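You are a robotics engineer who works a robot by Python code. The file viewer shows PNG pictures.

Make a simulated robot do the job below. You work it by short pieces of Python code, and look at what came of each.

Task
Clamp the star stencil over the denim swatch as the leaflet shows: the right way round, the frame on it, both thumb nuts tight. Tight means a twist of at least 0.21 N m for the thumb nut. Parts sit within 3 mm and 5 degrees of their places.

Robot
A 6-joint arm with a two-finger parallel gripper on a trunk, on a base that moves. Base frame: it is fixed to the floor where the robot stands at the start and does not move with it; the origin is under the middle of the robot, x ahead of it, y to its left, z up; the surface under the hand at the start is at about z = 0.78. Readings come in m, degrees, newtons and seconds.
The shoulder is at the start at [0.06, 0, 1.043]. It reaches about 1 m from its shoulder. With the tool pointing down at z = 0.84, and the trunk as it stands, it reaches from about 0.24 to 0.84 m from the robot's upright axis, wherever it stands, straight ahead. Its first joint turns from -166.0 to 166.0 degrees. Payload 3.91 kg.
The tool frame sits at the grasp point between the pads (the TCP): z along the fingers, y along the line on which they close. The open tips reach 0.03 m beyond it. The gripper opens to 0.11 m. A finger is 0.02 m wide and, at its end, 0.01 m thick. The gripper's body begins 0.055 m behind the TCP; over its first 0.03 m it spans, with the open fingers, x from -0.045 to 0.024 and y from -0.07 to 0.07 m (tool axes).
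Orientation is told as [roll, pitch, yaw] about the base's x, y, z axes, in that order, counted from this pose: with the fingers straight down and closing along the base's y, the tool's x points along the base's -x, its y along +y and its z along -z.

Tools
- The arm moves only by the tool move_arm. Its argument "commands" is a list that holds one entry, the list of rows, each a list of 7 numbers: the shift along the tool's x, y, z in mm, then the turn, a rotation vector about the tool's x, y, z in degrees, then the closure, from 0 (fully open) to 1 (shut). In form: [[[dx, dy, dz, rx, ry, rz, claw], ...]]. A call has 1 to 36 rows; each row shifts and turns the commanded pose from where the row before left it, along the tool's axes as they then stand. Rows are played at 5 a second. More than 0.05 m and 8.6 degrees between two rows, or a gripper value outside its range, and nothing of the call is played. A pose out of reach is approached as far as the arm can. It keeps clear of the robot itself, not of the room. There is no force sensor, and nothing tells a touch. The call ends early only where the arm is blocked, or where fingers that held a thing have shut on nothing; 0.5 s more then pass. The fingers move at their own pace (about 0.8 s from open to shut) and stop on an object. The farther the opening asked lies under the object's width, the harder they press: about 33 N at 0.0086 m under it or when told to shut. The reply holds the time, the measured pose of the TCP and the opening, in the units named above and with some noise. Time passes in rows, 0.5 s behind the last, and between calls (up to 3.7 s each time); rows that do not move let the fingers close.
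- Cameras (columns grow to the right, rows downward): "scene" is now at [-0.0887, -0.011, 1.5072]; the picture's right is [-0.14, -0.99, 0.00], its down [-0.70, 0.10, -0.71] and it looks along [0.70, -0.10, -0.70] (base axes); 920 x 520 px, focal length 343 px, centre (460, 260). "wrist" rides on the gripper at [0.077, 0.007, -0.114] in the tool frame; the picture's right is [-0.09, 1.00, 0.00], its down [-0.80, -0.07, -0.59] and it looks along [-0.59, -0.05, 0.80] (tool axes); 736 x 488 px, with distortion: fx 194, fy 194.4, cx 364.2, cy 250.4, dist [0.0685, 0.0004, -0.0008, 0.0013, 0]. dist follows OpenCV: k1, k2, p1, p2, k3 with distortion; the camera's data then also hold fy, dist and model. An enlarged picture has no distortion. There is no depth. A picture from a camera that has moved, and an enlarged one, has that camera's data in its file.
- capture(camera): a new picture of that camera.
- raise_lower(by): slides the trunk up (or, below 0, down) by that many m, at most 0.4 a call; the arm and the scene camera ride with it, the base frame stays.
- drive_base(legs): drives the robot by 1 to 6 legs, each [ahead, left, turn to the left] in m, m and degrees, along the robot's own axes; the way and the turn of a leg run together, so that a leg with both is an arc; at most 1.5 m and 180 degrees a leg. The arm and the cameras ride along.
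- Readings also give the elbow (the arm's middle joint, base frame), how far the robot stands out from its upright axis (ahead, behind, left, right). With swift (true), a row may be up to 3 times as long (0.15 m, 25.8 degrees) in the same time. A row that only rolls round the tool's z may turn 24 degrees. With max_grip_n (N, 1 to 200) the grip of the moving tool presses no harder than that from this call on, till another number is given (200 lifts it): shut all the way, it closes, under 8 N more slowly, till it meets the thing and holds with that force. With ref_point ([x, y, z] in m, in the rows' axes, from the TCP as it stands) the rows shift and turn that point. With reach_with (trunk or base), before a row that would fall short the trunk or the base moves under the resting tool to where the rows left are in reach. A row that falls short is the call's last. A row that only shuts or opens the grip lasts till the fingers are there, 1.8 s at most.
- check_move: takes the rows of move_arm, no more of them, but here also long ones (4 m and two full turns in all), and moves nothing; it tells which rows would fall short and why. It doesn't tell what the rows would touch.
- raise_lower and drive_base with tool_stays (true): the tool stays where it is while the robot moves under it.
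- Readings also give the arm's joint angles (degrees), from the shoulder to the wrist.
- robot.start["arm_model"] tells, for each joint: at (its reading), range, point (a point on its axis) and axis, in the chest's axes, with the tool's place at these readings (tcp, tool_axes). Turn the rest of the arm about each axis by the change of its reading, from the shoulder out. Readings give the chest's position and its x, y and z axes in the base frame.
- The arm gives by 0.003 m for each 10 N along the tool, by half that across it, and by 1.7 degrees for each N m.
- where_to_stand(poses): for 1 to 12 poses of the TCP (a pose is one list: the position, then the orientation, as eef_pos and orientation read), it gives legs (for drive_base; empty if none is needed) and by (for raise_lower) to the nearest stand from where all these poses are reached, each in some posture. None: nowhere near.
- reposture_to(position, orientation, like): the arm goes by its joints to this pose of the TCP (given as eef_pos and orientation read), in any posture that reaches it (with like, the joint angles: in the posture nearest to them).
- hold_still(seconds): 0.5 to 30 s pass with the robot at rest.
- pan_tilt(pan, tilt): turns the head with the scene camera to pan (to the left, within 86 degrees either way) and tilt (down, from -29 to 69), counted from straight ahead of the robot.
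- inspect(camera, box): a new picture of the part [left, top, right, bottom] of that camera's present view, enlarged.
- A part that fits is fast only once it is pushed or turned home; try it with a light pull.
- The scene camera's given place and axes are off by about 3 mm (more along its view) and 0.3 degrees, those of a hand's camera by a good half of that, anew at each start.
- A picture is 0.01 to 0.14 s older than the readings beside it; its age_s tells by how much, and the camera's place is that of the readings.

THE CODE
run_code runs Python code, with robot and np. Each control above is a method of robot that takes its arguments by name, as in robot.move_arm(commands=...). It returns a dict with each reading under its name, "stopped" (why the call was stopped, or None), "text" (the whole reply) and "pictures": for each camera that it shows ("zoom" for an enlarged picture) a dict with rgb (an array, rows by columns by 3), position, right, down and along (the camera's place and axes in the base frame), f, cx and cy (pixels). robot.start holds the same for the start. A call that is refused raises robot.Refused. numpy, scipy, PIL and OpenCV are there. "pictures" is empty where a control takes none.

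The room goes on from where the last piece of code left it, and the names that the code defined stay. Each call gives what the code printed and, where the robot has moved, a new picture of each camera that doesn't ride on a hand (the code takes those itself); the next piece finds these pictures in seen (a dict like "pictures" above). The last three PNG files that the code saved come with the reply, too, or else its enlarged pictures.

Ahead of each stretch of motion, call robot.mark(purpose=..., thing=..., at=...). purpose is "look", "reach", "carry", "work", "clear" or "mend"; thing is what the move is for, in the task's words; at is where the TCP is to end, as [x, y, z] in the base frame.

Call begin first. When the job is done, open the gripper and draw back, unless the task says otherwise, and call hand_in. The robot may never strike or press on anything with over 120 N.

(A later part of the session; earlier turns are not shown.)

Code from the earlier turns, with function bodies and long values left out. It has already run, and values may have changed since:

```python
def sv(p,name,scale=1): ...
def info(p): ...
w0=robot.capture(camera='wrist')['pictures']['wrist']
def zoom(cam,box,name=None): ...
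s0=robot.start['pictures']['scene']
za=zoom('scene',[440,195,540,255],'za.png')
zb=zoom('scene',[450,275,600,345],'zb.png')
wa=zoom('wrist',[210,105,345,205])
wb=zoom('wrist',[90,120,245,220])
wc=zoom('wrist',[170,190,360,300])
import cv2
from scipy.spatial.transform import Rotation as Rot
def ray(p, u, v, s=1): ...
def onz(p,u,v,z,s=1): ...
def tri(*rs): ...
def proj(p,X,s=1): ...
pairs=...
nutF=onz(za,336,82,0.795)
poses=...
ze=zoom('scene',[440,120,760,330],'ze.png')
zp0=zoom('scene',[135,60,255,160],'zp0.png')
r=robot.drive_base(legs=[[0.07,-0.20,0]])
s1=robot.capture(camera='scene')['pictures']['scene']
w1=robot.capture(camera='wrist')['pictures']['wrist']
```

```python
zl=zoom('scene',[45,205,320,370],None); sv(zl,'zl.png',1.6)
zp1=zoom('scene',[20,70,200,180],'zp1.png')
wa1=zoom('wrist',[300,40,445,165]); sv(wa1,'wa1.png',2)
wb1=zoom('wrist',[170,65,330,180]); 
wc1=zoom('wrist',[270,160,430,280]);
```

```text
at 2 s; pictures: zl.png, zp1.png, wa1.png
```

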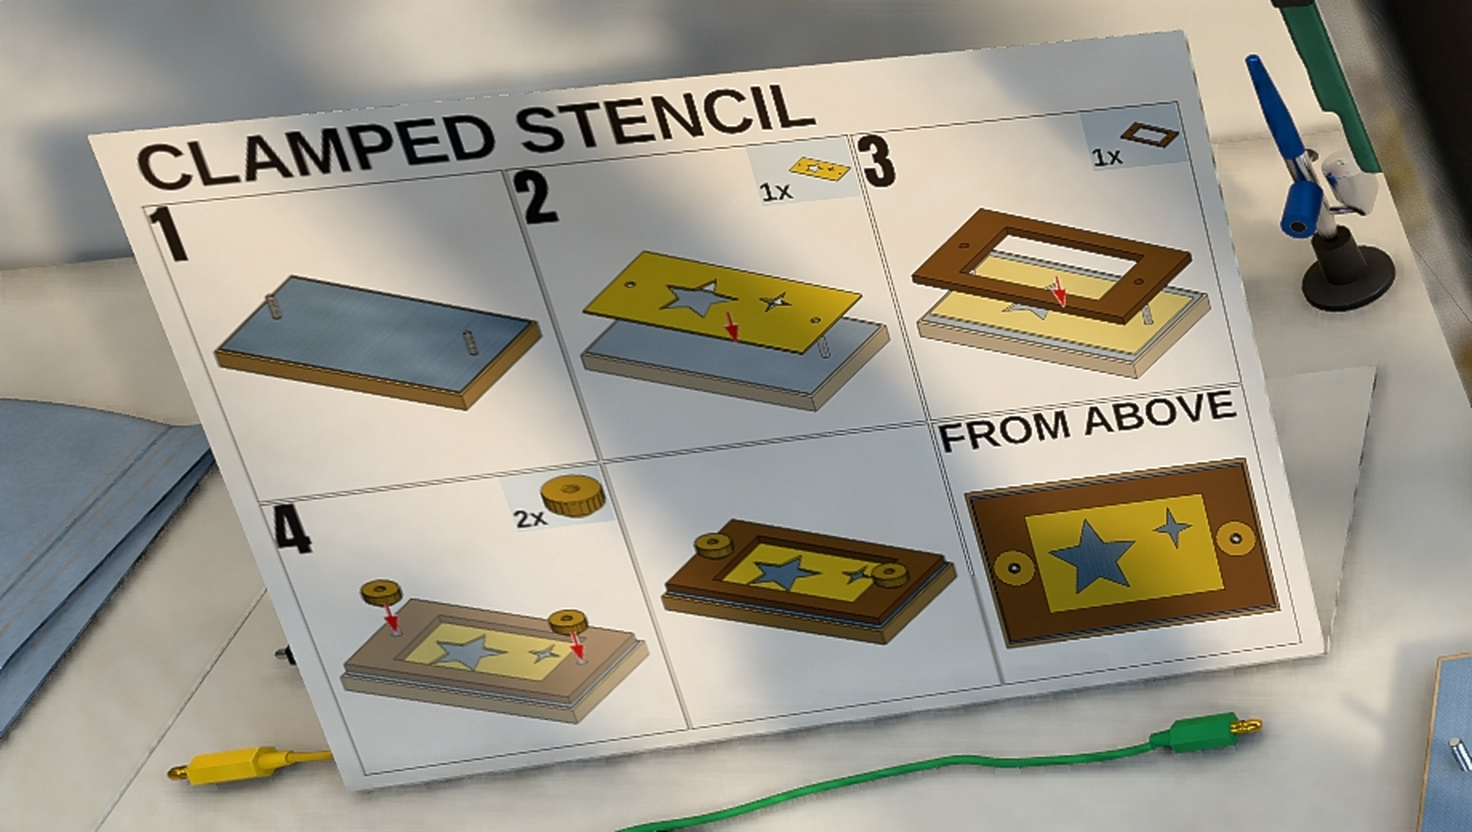

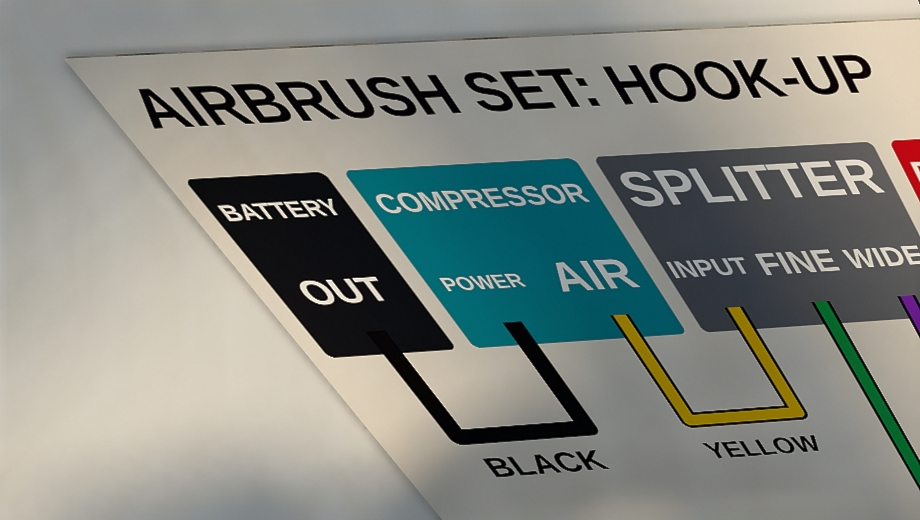

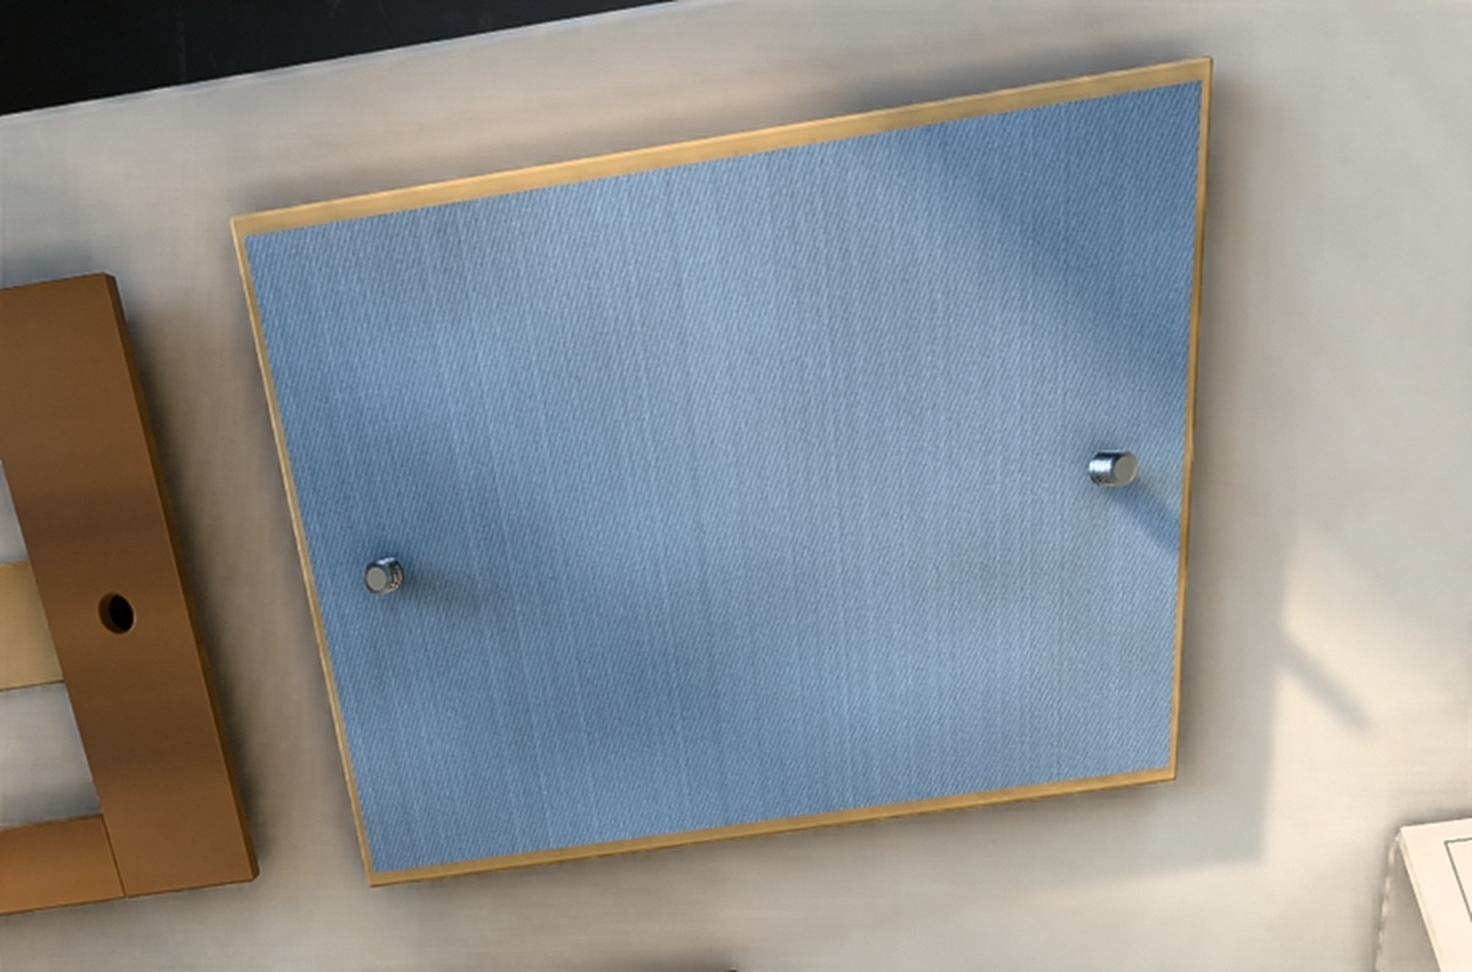

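```python
sv(wb1,'wb1.png',2); sv(wc1,'wc1.png',2)
```

```text
at 2 s; pictures: wb1.png, wc1.png
```

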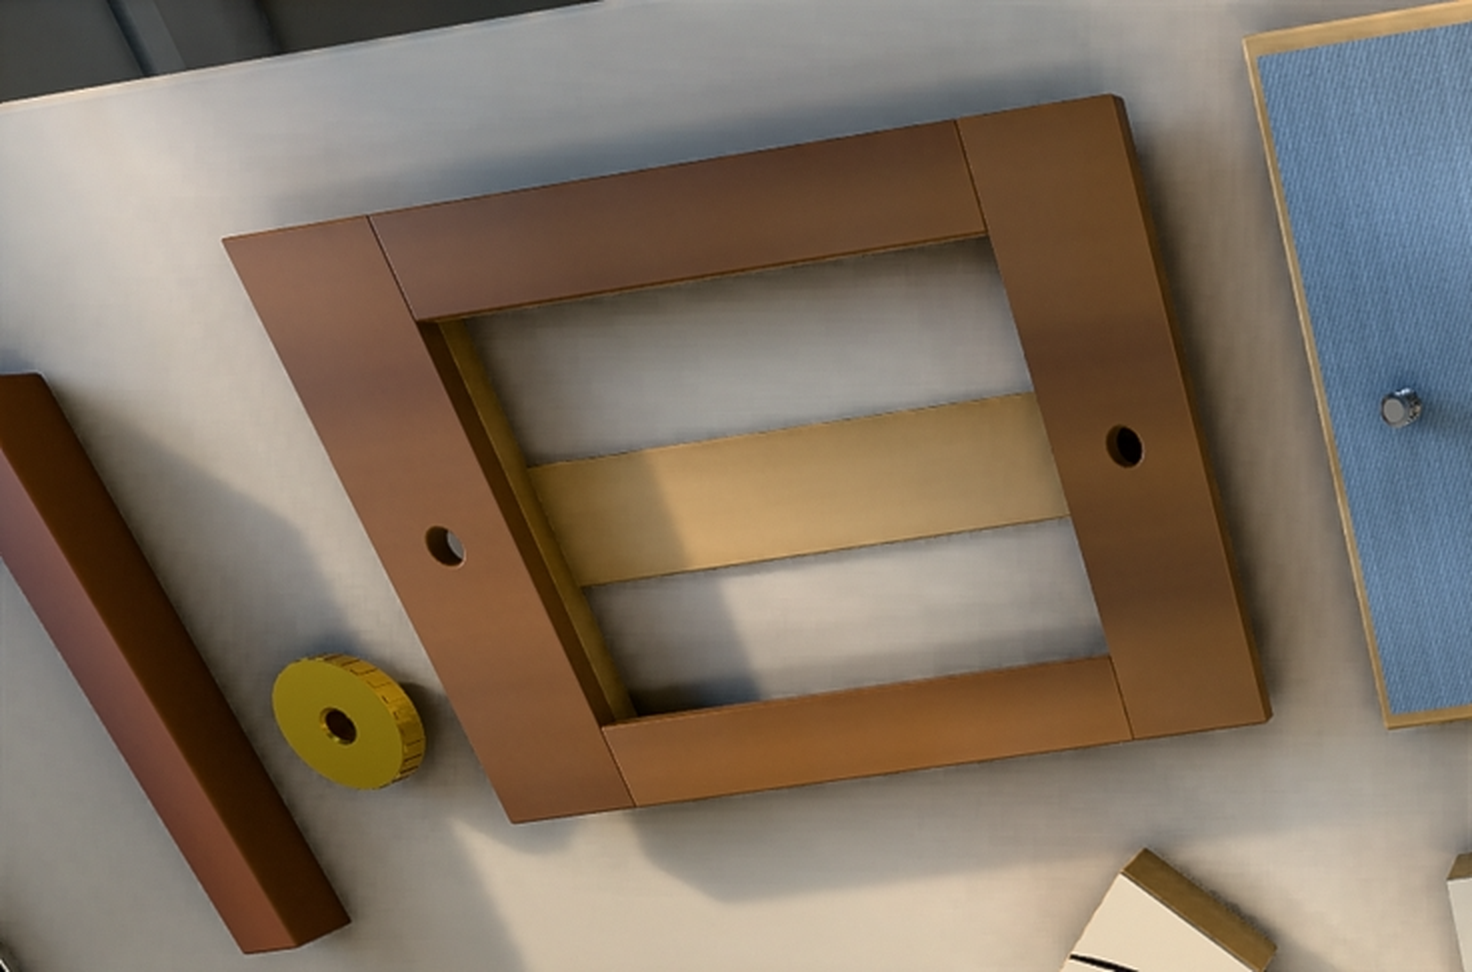

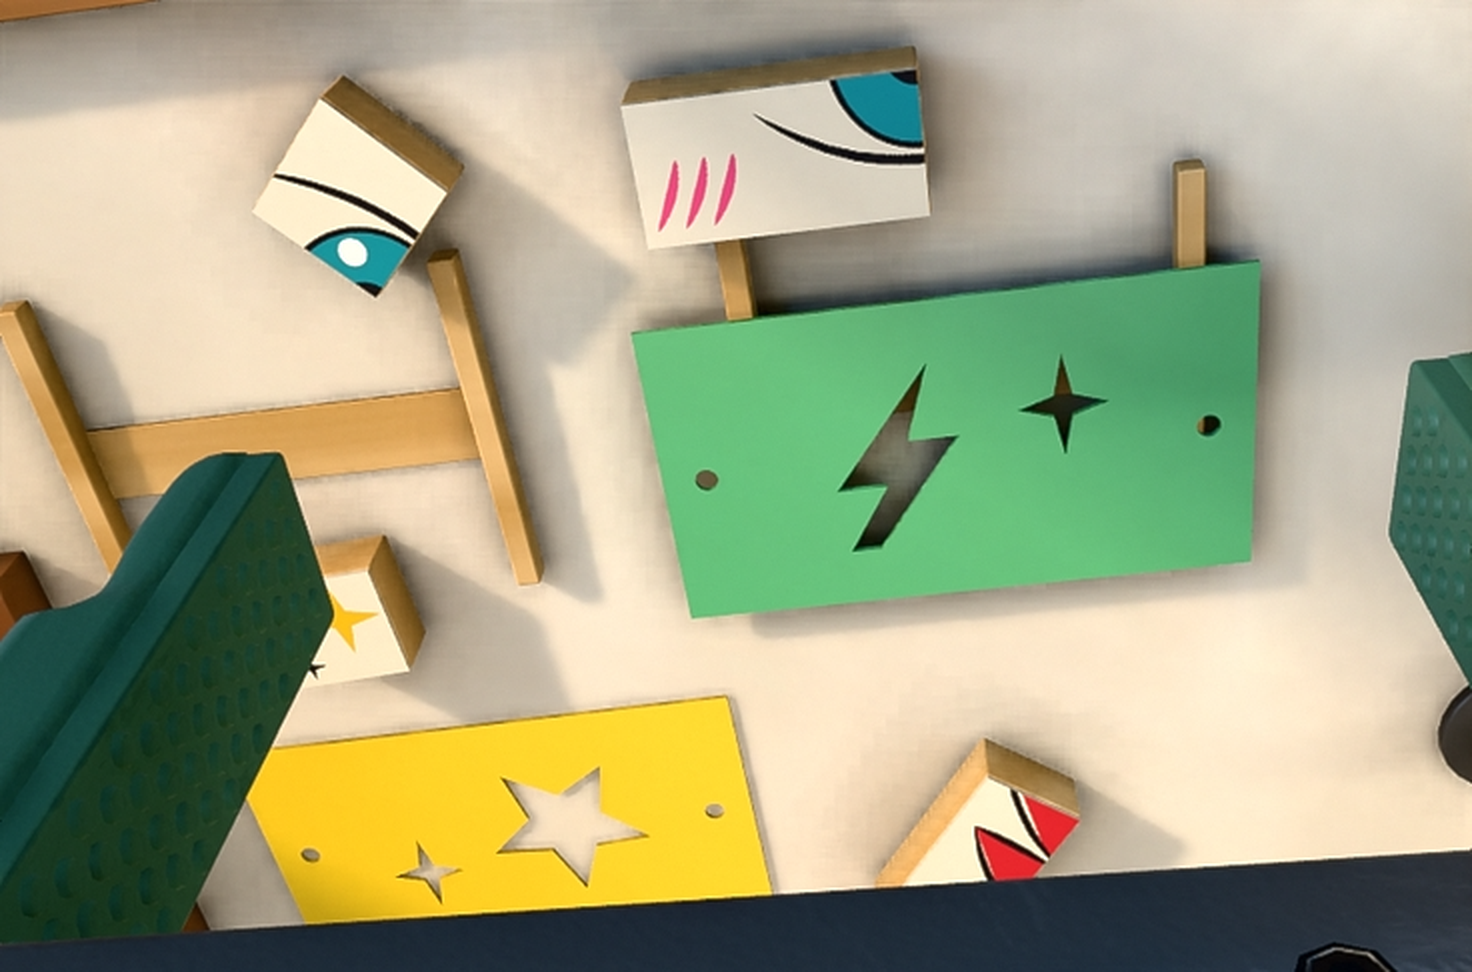

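```python
for a,b in [((190,47),(65,58)),((575,324),(512,322)),((637,441),(597,433))]:
    print('poster',*tri(ray(zp0,*a),ray(zp1,*b)))
B={'studL':((1093,514),(1123,467)),'studR':((359,611),(379,577)),'den nearL':((1120,150),(1201,81)),'den farL':((1253,762),(1170,767)),'den farR':((458,859),(375,872)),'den nearR':((190,286),(245,236))}
P={}
for k,(a,b) in B.items():
    P[k],e=tri(ray(wa,*a,2),ray(wa1,*b,2)); print(k,P[k],e)
d=P['studL']-P['studR']; print(np.linalg.norm(d),np.degrees(np.arctan2(-d[0],d[1])))
F={'holeL':((1111,461),(1124,446)),'holeR':((457,549),(446,546)),'nearL':((1028,157),(1110,94)),'nearR':((185,284),(222,239)),'farL':((1309,703),(1265,722)),'farR':((575,794),(512,824)),'in nearL':((932,273),(986,232)),'in nearR':((388,352),(416,321)),'in farL':((1141,647),(1110,656)),'in farR':((648,709),(602,727)),'nut':((388,703),(337,725))}
for k,(a,b) in F.items():
    P[k],e=tri(ray(wb,*a,2),ray(wb1,*b,2)); print(k,P[k],e)
print('blk bottom',*tri(ray(wb,1239,804,2),ray(wb1,1145,849,2)))
for k,a,b in [('st holeL',(217,287),(714,810)),('st holeR',(611,238),(311,855)),('st nearL',(207,377),(726,698))]:
    print(k,*tri(ray(za,*a),ray(wc1,*b,2)),onz(wc1,*b,0.782,2))
print('star block',[onz(za,*uv,0.80) for uv in [(499,368),(600,353),(637,424),(531,440)]],onz(za,528,487,0.78),onz(za,631,473,0.78))
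print('bar',[onz(za,*uv,0.80) for uv in [(720,128),(758,124)]])
print('red block',onz(wc1,985,740,0.78,2),onz(wc1,878,880,0.78,2))
print('eye card',onz(ze,323,275,0.78),onz(ze,573,247,0.78),onz(ze,278,200,0.78), tri(ray(ze,318,51),ray(s1,483,156)))
print('leaflet',tri(ray(zl,1185,31,1.6),ray(w1,1075,585,2)),onz(zl,1327,652,0.78,1.6),'airbrush',onz(zl,1348,280,0.785,1.6))
```

```text
poster [0.8949 0.5981 1.2591] [0.43, 0.43]
poster [0.8968 0.4974 1.1267] [0.67, 0.67]
poster [0.8995 0.4971 1.0623] [0.61, 0.61]
studL [0.4226 0.0281 0.8131] [0.42, 0.42]
studR [ 0.4274 -0.1279  0.8146] [0.72, 0.72]
den nearL [0.363  0.0434 0.7916] [0.62, 0.62]
den farL [0.4814 0.0473 0.7936] [0.68, 0.68]
den farR [ 0.4874 -0.1435  0.793 ] [0.64, 0.64]
den nearR [ 0.369  -0.1474  0.7915] [0.64, 0.64]
0.15602695880545803 1.7736528564412477
holeL [ 0.4297 -0.191   0.7943] [0.65, 0.65]
holeR [ 0.4348 -0.3472  0.7945] [0.7, 0.7]
nearL [ 0.3722 -0.1775  0.7933] [0.71, 0.71]
nearR [ 0.3786 -0.3653  0.7937] [0.53, 0.53]
farL [ 0.4863 -0.1735  0.794 ] [0.64, 0.64]
farR [ 0.4926 -0.362   0.7936] [0.74, 0.74]
in nearL [ 0.3909 -0.2091  0.7932] [0.9, 0.9]
in nearR [ 0.395  -0.3331  0.7935] [0.75, 0.75]
in farL [ 0.4696 -0.2056  0.7946] [0.43, 0.43]
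in farR [ 0.4738 -0.3298  0.7939] [0.56, 0.56]
nut [ 0.4684 -0.3958  0.7889] [0.66, 0.66]
blk bottom [ 0.5156 -0.2151  0.7769] [0.67, 0.67]
st holeL [ 0.7753 -0.1443  0.7893] [2.29, 2.29] [ 0.7815 -0.1479  0.782 ]
st holeR [ 0.7818 -0.2972  0.791 ] [1.27, 1.27] [ 0.7901 -0.3033  0.782 ]
st nearL [ 0.7287 -0.1338  0.7856] [2.34, 2.34] [ 0.7315 -0.1367  0.782 ]
star block [array([ 0.702 , -0.2343,  0.8   ]), array([ 0.705 , -0.2724,  0.8   ]), array([ 0.6655, -0.2763,  0.8   ]), array([ 0.6626, -0.2372,  0.8   ])] [ 0.6597 -0.2371  0.78  ] [ 0.6616 -0.2752  0.78  ]
bar [array([ 0.8314, -0.3518,  0.8   ]), array([ 0.8319, -0.3674,  0.8   ])]
red block [ 0.7593 -0.0465  0.78  ] [ 0.8232 -0.0902  0.78  ]
eye card [ 0.7325 -0.4109  0.78  ] [ 0.7414 -0.7713  0.78  ] [ 0.9074 -0.3995  0.78  ] (array([ 0.863 , -0.4019,  1.0309]), [0.37, 0.37])
leaflet (array([0.557 , 0.0714, 1.1167]), [3.48, 3.48]) [0.5055 0.1153 0.78  ] airbrush [0.7665 0.1486 0.785 ]
at 2 s; pictures: none, as the robot has not moved
```

```python
from scipy.spatial.transform import Slerp
R0=np.diag([-1.,1,-1])
def Rrpy(r,p,y): return Rot.from_euler('xyz',[r,p,y],degrees=True).as_matrix()@R0
def rpy(R): return Rot.from_matrix(R@R0).as_euler('xyz',degrees=True)
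def Rcam(p):
    M=np.array([p['right'],p['down'],p['along']]).T
    U,_,V=np.linalg.svd(M); return U@V
Rct=Rot.from_matrix([R0.T@Rcam(w0),R0.T@Rcam(w1)]).mean().as_matrix(); tct=np.array([0.077,0.007,-0.114])
def tool_from_cam(p):
    R=Rcam(p)@Rct.T; return p['position']-R@tct,R
cmd={'p':np.array([0.4896,-0.071,1.1263]),'R':Rrpy(0,0,0),'g':0.0}
LOG=[]
def rows_from(poses):
    p,R=cmd['p'],cmd['R']; rows=[]
    for q,Q,g in poses:
        rows.append([*(R.T@(q-p)*1000),*Rot.from_matrix(R.T@Q).as_rotvec(degrees=True),g]); p,R=q,Q
    return [[float(x) for x in r] for r in rows]
def play(poses,**kw):
    rows=rows_from(poses)
    r=robot.move_arm(commands=[rows],**kw)
    cmd['p'],cmd['R'],cmd['g']=np.array(poses[-1][0]),poses[-1][1],poses[-1][2]
    w=robot.capture(camera='wrist')['pictures']['wrist']; tp,tR=tool_from_cam(w)
    LOG.append(dict(cp=cmd['p'].copy(),cR=cmd['R'].copy(),e=np.array(r['eef_pos']),o=np.array(r['orientation']),tp=tp,tR=tR,j=r['joint angles'],w=w,r=r))
    print('rows',len(rows),'stopped',r['stopped'],'t',r['time'],'\n cmd',cmd['p'],rpy(cmd['R']).round(2),'\n eef',r['eef_pos'],r['orientation'],'w',r['gripper_width'],'\n cam',tp,rpy(tR).round(2),'j',r['joint angles'])
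    if r['stopped']: print(r['text'])
    return w
def ease(n,a=0.3):
    t=np.linspace(0,1,401); v=np.minimum(1,np.minimum(t,1-t)/a); v=np.sin(v*np.pi/2)+0.08
    s=np.concatenate([[0],np.cumsum((v[1:]+v[:-1])/2)]); s/=s[-1]
    return np.interp(np.arange(1,n+1)/n,t,s)
def path(to,R=None,g=None,via=(),step=0.04,ang=8.0,nmin=1,start=None,rspan=(0,1),gspan=(0,1)):
    # Bezier curve through control points 'via'
    p0,Ra,g0=start if start else (cmd['p'],cmd['R'],cmd['g'])
    R=Ra if R is None else R; g=g0 if g is None else g
    C=np.array([p0,*via,to],float); t=np.linspace(0,1,201)[:,None]
    pts=[c[None]*np.ones_like(t) for c in C]
    while len(pts)>1: pts=[(1-t)*a+t*b for a,b in zip(pts[:-1],pts[1:])]
    X=pts[0]; L=np.concatenate([[0],np.cumsum(np.linalg.norm(np.diff(X,axis=0),axis=1))])
    u=L/L[-1] if L[-1]>1e-9 else t[:,0]
    rv=Rot.from_matrix(Ra.T@R).as_rotvec()
    f=lambda s,sp: float(np.clip((s-sp[0])/(sp[1]-sp[0]),0,1))
    n=nmin
    while True:
        s=ease(n); s_=np.concatenate([[0],s]); sr=np.array([f(x,rspan) for x in s_])
        if np.diff(s_).max()*L[-1]<=step and np.diff(sr).max()*np.degrees(np.linalg.norm(rv))<=ang: break
        n+=1
    return [(np.array([np.interp(x,u,X[:,k]) for k in range(3)]),Ra@Rot.from_rotvec(rv*f(x,rspan)).as_matrix(),g0+(g-g0)*f(x,gspan)) for x in s]
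tgt=[0.785,-0.224,0.89]
ps=path(tgt,Rrpy(0,0,93),0,via=[[0.76,-0.21,1.04]])
print(robot.check_move(commands=[rows_from(ps+path([0.785,-0.224,0.805],start=ps[-1]))])['text'])
robot.mark(purpose='reach',thing='star stencil',at=[0.785,-0.224,0.81])
w2=play(ps); sv(w2,'w2.png',2)
```

```text
every row is in reach
rows 15 stopped None t 5.8 
 cmd [ 0.785 -0.224  0.89 ] [ 0.  0. 93.] 
 eef [0.7842, -0.2249, 0.8912] [0.2, -0.2, 92.9] w 0.1101 
 cam [ 0.784  -0.225   0.8914] [ 0.09 -0.26 92.93] j [-3.3, 60.3, 0.0, 55.6, 0.2, 64.1, -89.6]
at 6 s; pictures: scene, w2.png
```

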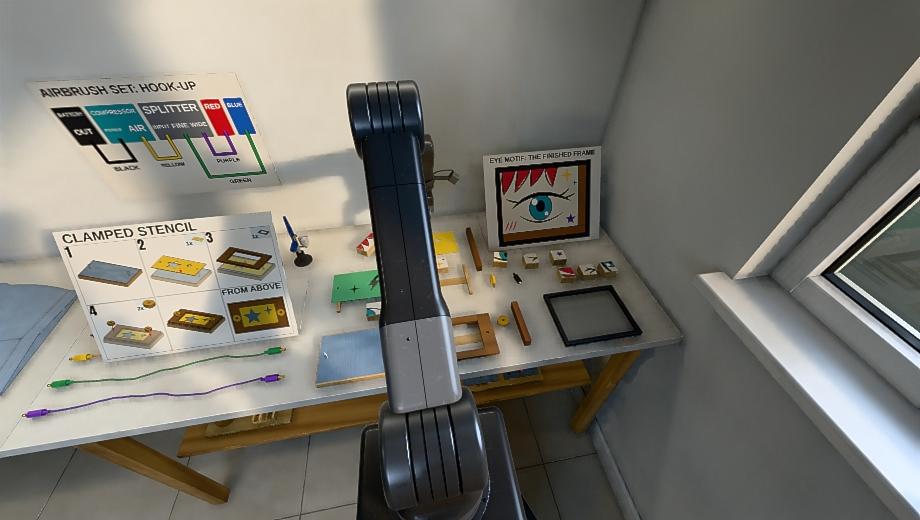

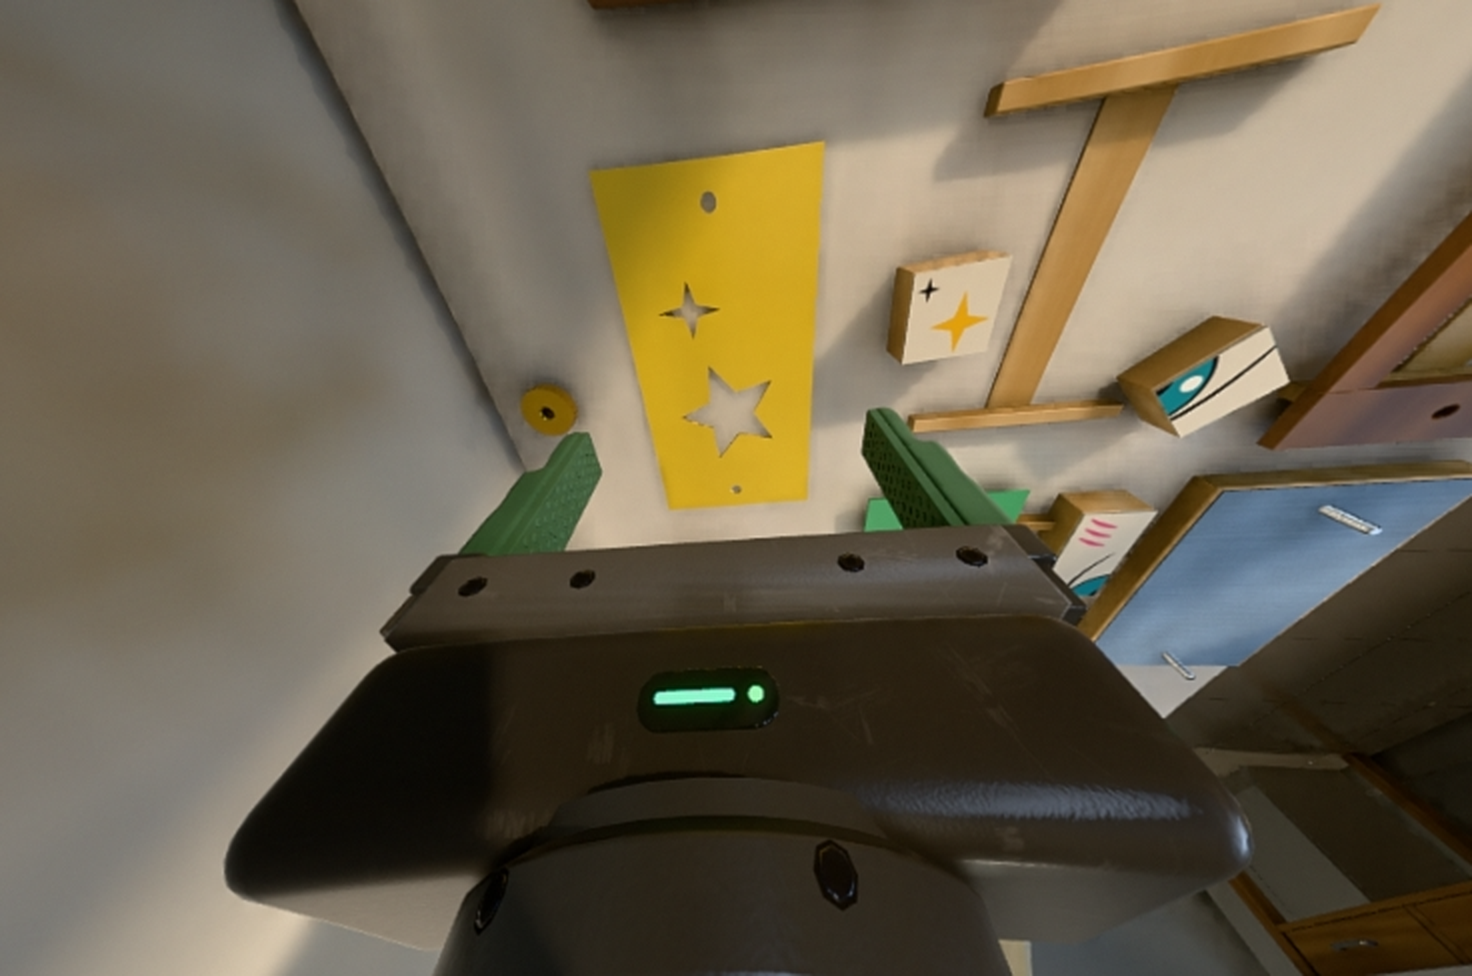

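```python
a2=zoom('wrist',[250,60,470,265]); sv(a2,'a2.png',2); info(a2)
f2a=zoom('wrist',[245,180,335,250]); sv(f2a,'f2a.png',2); info(f2a)
f2b=zoom('wrist',[400,180,490,250]); sv(f2b,'f2b.png',2); info(f2b)
```

```text
{'position': array([ 0.7811, -0.3028,  1.0051]), 'right': array([-0.9993,  0.0374,  0.0012]), 'down': array([0.0307, 0.8014, 0.5973]), 'along': array([ 0.0215,  0.5969, -0.802 ]), 'f': 487.1, 'cx': 378.3, 'cy': 449.7, 'age_s': 0.049, 'rgb': (486, 736, 3)}
{'position': array([ 0.7811, -0.3028,  1.0051]), 'right': array([-0.9993,  0.0374,  0.0012]), 'down': array([0.0307, 0.8014, 0.5973]), 'along': array([ 0.0215,  0.5969, -0.802 ]), 'f': 1363.3, 'cx': 879.2, 'cy': 488.5, 'age_s': 0.049, 'rgb': (486, 736, 3)}
{'position': array([ 0.7811, -0.3028,  1.0051]), 'right': array([-0.9993,  0.0374,  0.0012]), 'down': array([0.0307, 0.8014, 0.5973]), 'along': array([ 0.0215,  0.5969, -0.802 ]), 'f': 1366.3, 'cx': -186.8, 'cy': 488.5, 'age_s': 0.049, 'rgb': (486, 736, 3)}
at 6 s; pictures: a2.png, f2a.png, f2b.png
```

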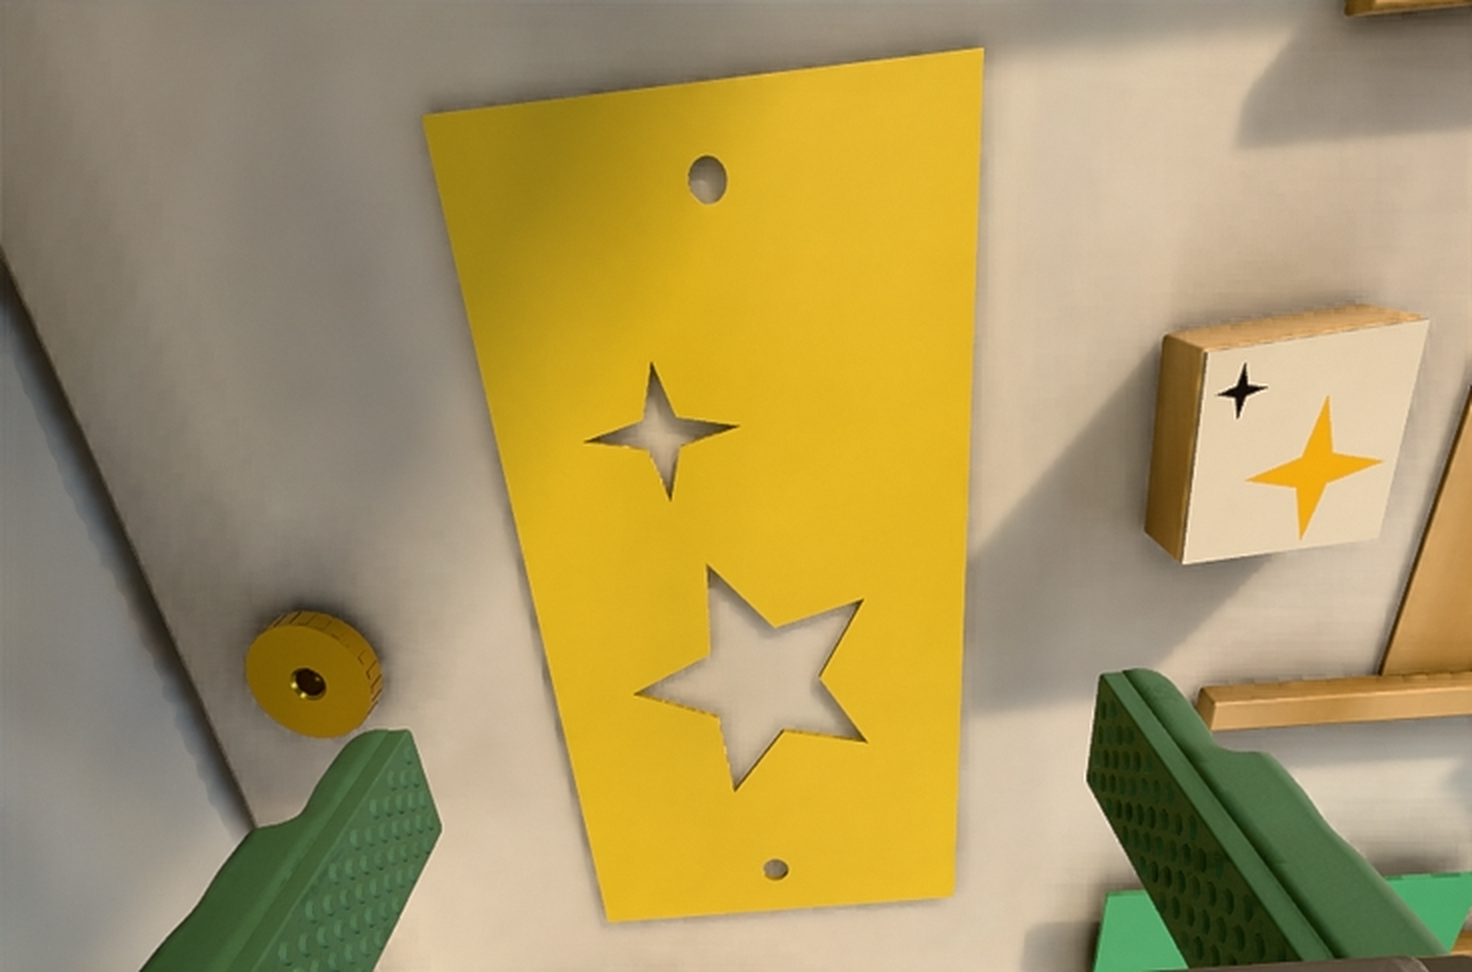

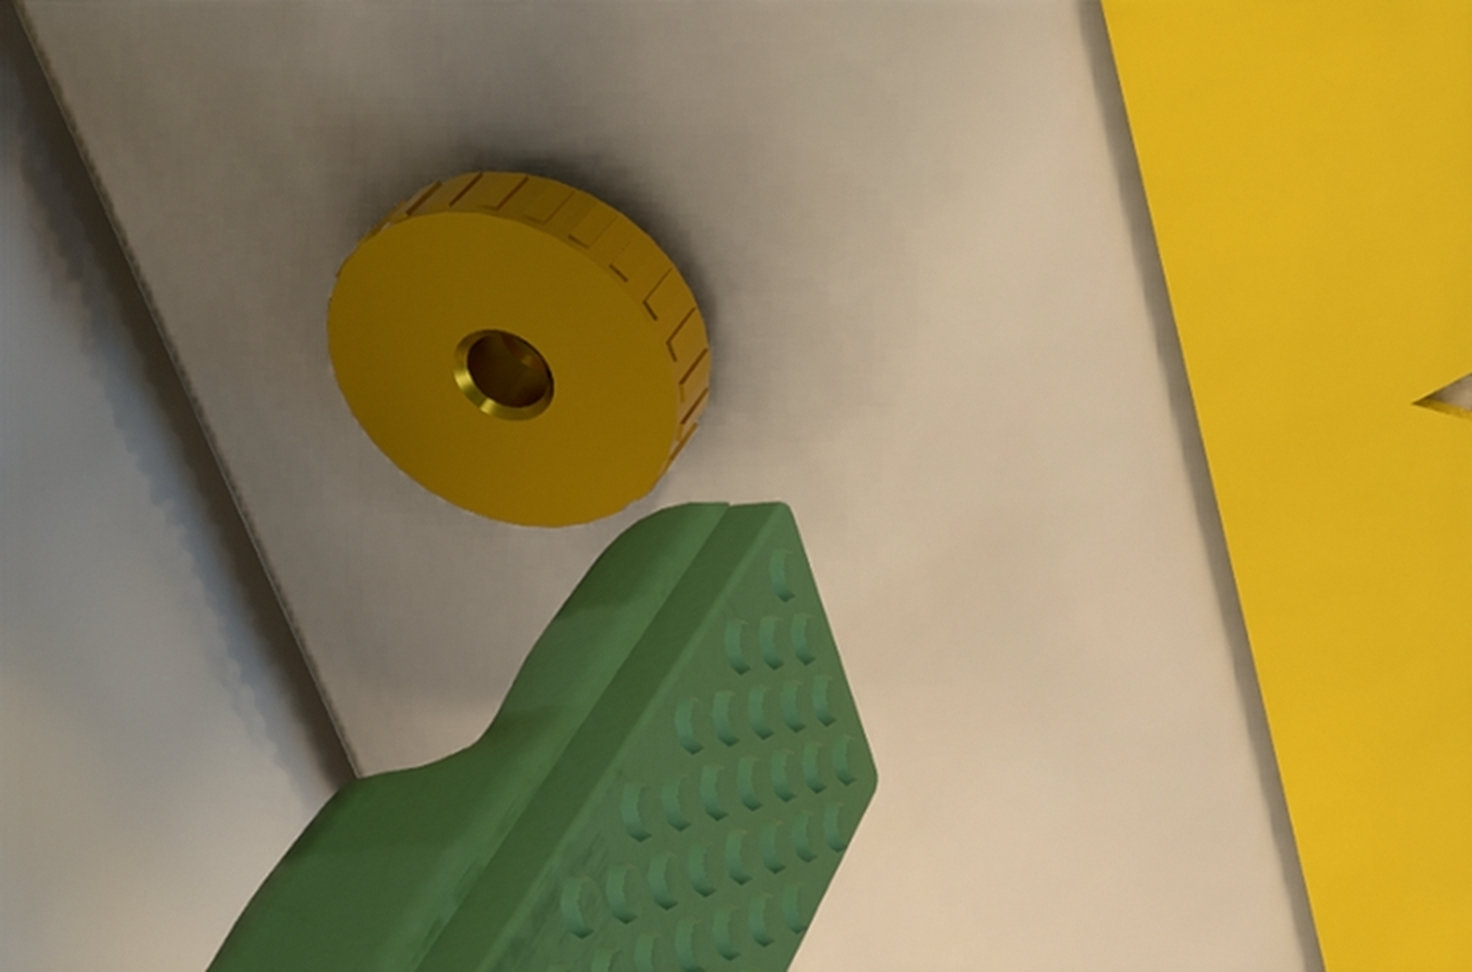

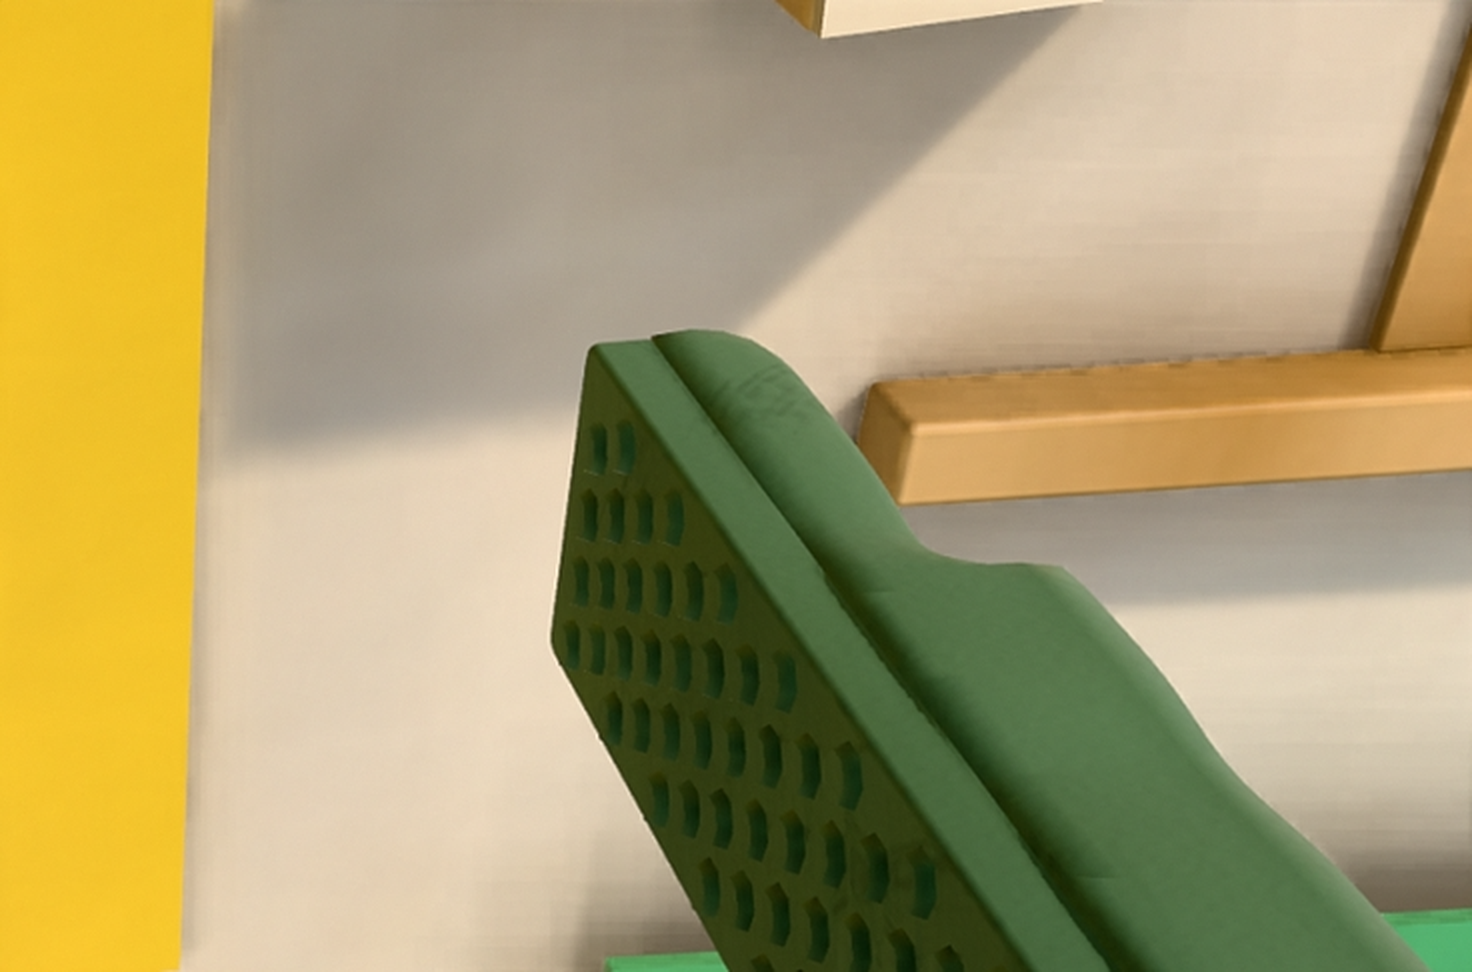

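```python
from scipy.optimize import least_squares
def tray(p,u,v,s=2):
    u=(u+0.5)/s-0.5; v=(v+0.5)/s-0.5
    d=Rct@np.array([(u-p['cx'])/p['f'],(v-p['cy'])/p['f'],1]); return d/np.linalg.norm(d)
def tz(p,u,v,z,s=2):
    d=tray(p,u,v,s); return tct+d*(z-tct[2])/d[2]
tips=[tz(f2a,789,500,0.03),tz(f2a,880,780,0.03),tz(f2b,589,344,0.03),tz(f2b,550,646,0.03)]
print(np.array(tips))
def fit_planar(obs,model,x0):
    # obs: list of (pic,u,v); model: Nx3; pose in the tool frame
    def res(x):
        R=Rot.from_rotvec(x[3:6]).as_matrix(); out=[]
        for (p,u,v),m in zip(obs,model):
            q=R@np.array(m)+x[:3]-tct; d=tray(p,u,v); out+=list(np.cross(q,d)*1000)
        return out
    s=least_squares(res,x0); return s.x,np.abs(s.fun).max()
obs=[(a2,423,115),(a2,984,47),(a2,954,897),(a2,608,922),(a2,707.5,179.5),(a2,776,869)]
SM=[(0.092,-0.05,0),(0.092,0.05,0),(-0.092,0.05,0),(-0.092,-0.05,0),(0.078,0,0),(-0.078,0,0)]
x,e=fit_planar(obs,SM,[0,0,0.11,0,0,0]); print(x[:3],np.degrees(x[3:]),e)
print(np.array([tz(*o,x[2]) for o in obs]))
print('hole dia',np.linalg.norm(tz(a2,688,181,x[2])-tz(a2,727,178,x[2])))
for k,b,c in [('holeL',(714,810),(776,869)),('holeR',(311,855),(707.5,179.5)),('nearL',(726,698),(954,897))]:
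    print(k,*tri(ray(wc1,*b,2),ray(a2,*c,2)))
print('nut',tri(ray(za,336,83),ray(f2a,503,375,2)),onz(f2a,503,375,0.791,2))
print('back edge',onz(a2,8,270,0.778,2),onz(a2,250,825,0.778,2))
```

```text
[[ 0.0105 -0.0556  0.03  ]
 [-0.0088 -0.0557  0.03  ]
 [ 0.0103  0.055   0.03  ]
 [-0.009   0.0549  0.03  ]]
[ 0.0001 -0.002   0.1106] [-0.0621 -0.0912 -0.1702] 0.1531608505334625
[[ 0.0918 -0.0522  0.1106]
 [ 0.0922  0.0478  0.1106]
 [-0.092   0.0483  0.1106]
 [-0.0922 -0.0518  0.1106]
 [ 0.0781 -0.0023  0.1106]
 [-0.0778 -0.0016  0.1106]]
hole dia 0.007257965224053961
holeL [ 0.7813 -0.1478  0.7825] [0.16, 0.16]
holeR [ 0.7898 -0.3027  0.7826] [0.34, 0.34]
nearL [ 0.731  -0.1364  0.7828] [0.19, 0.19]
nut (array([ 0.8908, -0.2095,  0.7924]), [1.94, 1.94]) [ 0.8899 -0.2106  0.791 ]
back edge [ 0.9282 -0.2933  0.778 ] [ 0.9254 -0.1647  0.778 ]
at 6 s; pictures: none, as the robot has not moved
```

```python
TIP=np.array([0.0011,-0.0003,0.0294])
def trel(d,rv=(0,0,0)):
    return cmd['p']+cmd['R']@np.array(d), cmd['R']@Rot.from_rotvec(rv,degrees=True).as_matrix()
q,Q=trel([-0.0005,-0.0017,0.079],(0,0,-0.17))
w3=play(path(q,Q,step=0.022))
a3=zoom('wrist',[255,10,465,265]); sv(a3,'a3.png',2)
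b3=zoom('wrist',[270,170,460,265]); sv(b3,'b3.png',2)
```

```text
rows 5 stopped None t 7.2 
 cmd [ 0.7867 -0.2234  0.811 ] [ 0.    0.   93.17] 
 eef [0.7863, -0.2256, 0.8111] [0.3, -0.2, 92.9] w 0.1101 
 cam [ 0.7839 -0.225   0.8123] [ 0.21 -0.27 92.9 ] j [-3.4, 67.2, 0.0, 55.7, 0.2, 57.1, -89.6]
at 7 s; pictures: scene, a3.png, b3.png
```

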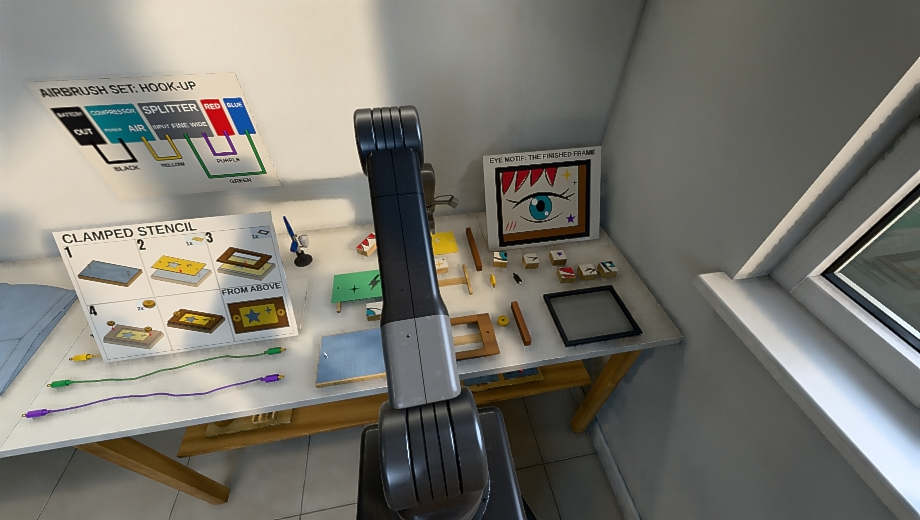

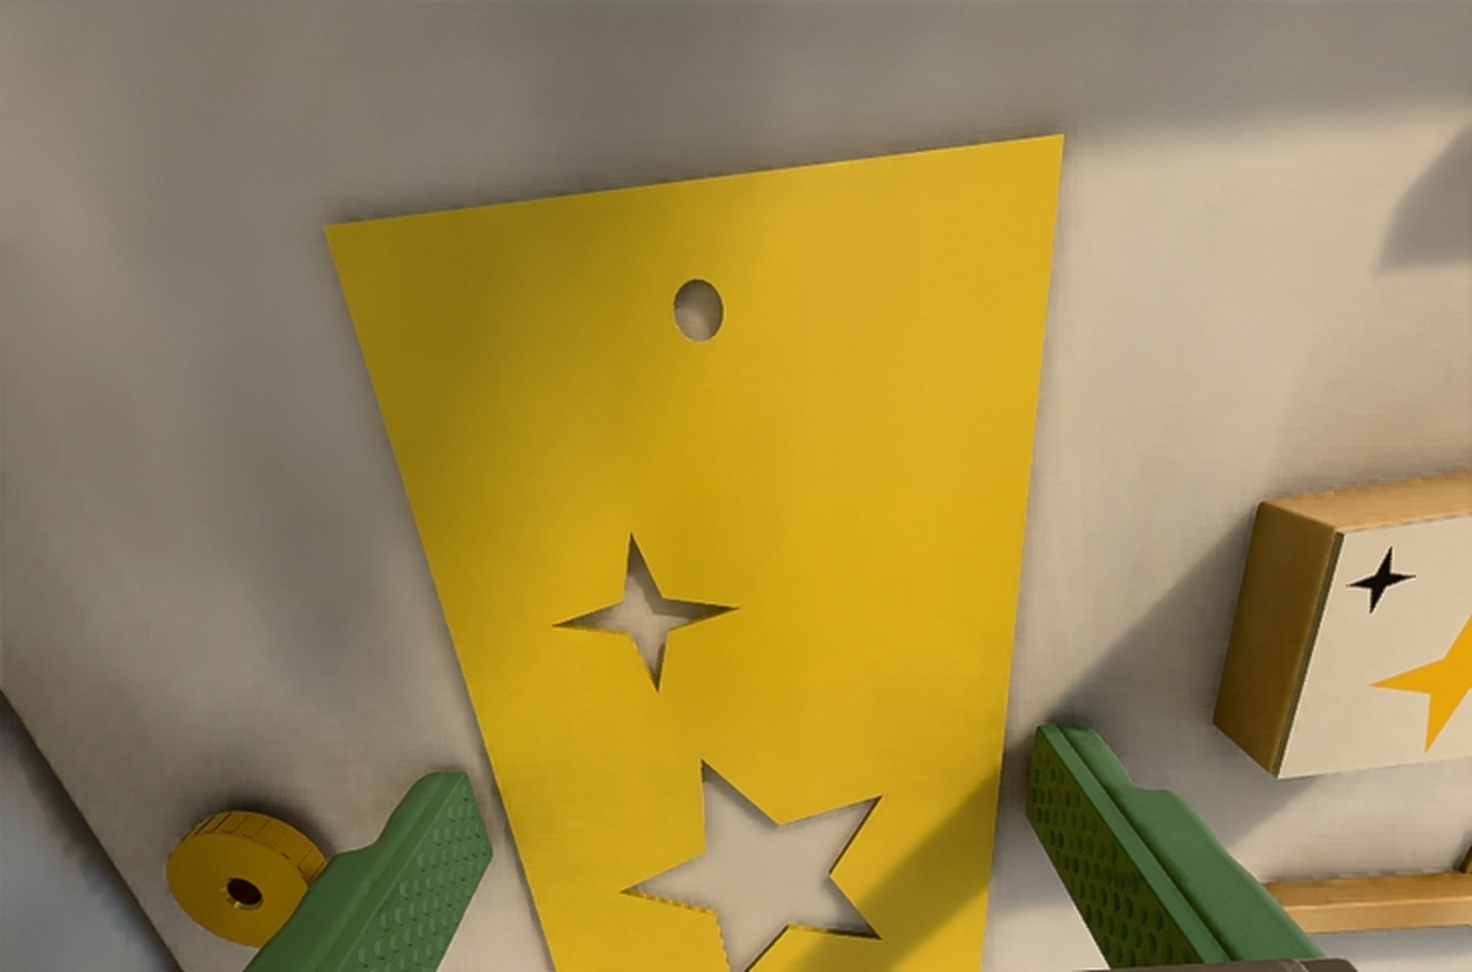

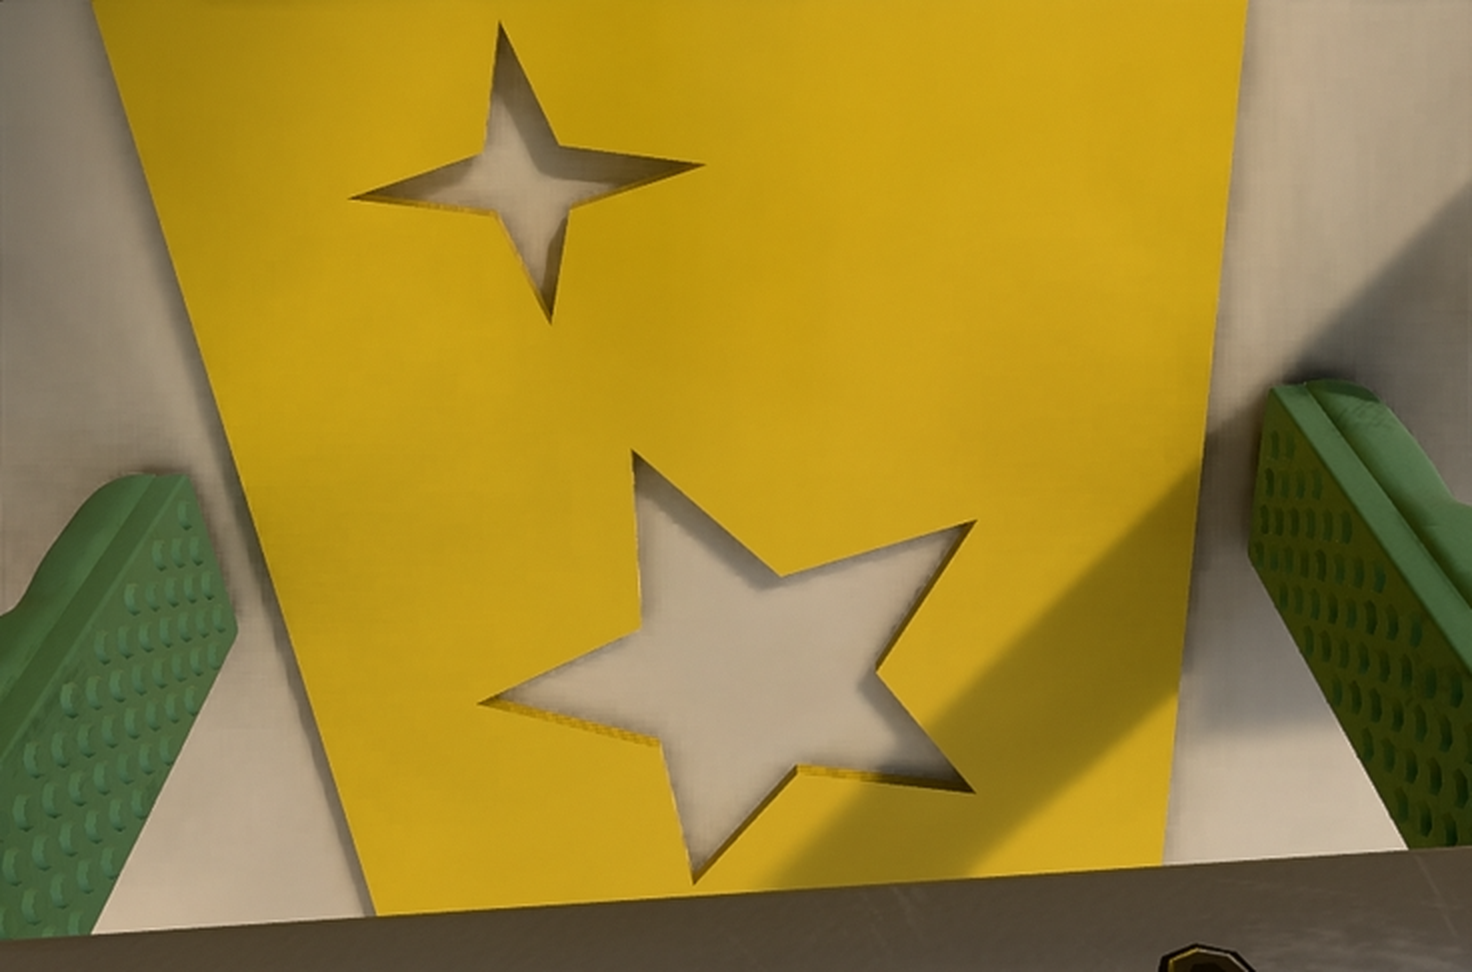

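```python
x2=x.copy()
def to_model(p,u,v,x):
    R=Rot.from_rotvec(x[3:]).as_matrix(); o=R.T@(tct-x[:3]); d=R.T@tray(p,u,v); return o-d*o[2]/d[2]
STAR=[to_model(a2,*uv,x2) for uv in [(652,360),(741,426),(671,502),(582,441),(707,562),(865,598),(868,743),(735,793),(633,694)]]
print(np.array(STAR))
obs=[(a3,323,226),(a3,1064,134),(a3,698.5,310)]+[(b3,*uv) for uv in [(499,19),(708,164),(551,326),(346,199),(632,449),(977,519),(976,794),(694,886),(477,704)]]
x3,e=fit_planar(obs,[SM[0],SM[1],SM[4]]+STAR,[0,0,0.03,0,0,0]); print(x3[:3],np.degrees(x3[3:]),e)
# thickness from the inner corner of the star
a=tz(b3,797,777,x3[2]); d=tray(b3,797,766); t=(a[0]-tct[0])/d[0]; print('thick',(tct+t*d)[2]-x3[2])
```

```text
[[ 0.0497 -0.015   0.    ]
 [ 0.0358  0.0018  0.    ]
 [ 0.022  -0.0151  0.    ]
 [ 0.036  -0.0321  0.    ]
 [ 0.0083 -0.0088  0.    ]
 [-0.0033  0.0269  0.    ]
 [-0.0409  0.0267  0.    ]
 [-0.0525 -0.0087  0.    ]
 [-0.0222 -0.031   0.    ]]
[ 0.0006 -0.0007  0.031 ] [ 0.2116  0.0678 -0.173 ] 0.17388313598815444
thick 0.0021685546840164403
at 7 s; pictures: none, as the robot has not moved
```

```python
q,Q=trel([0,-0.0004,0.0044],(0,0,-0.1))
ps=path(q,Q,nmin=2)
ps+= [(q,Q,0.0),(q,Q,1.0)]
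w4=play(ps,max_grip_n=12)
a4=zoom('wrist',[255,10,465,265]); sv(a4,'a4.png',2)
b4=zoom('wrist',[270,170,460,265]); sv(b4,'b4.png',2)
```

```text
rows 4 stopped None t 9.1 
 cmd [ 0.7871 -0.2234  0.8066] [ 0.    0.   93.27] 
 eef [0.7867, -0.2252, 0.8093] [0.0, 0.0, 93.4] w 0.0995 
 cam [ 0.7855 -0.2252  0.8117] [ 0.08 -0.08 93.39] j [-3.4, 67.6, 0.0, 55.3, 0.0, 57.1, -90.0]
at 9 s; pictures: scene, a4.png, b4.png
```

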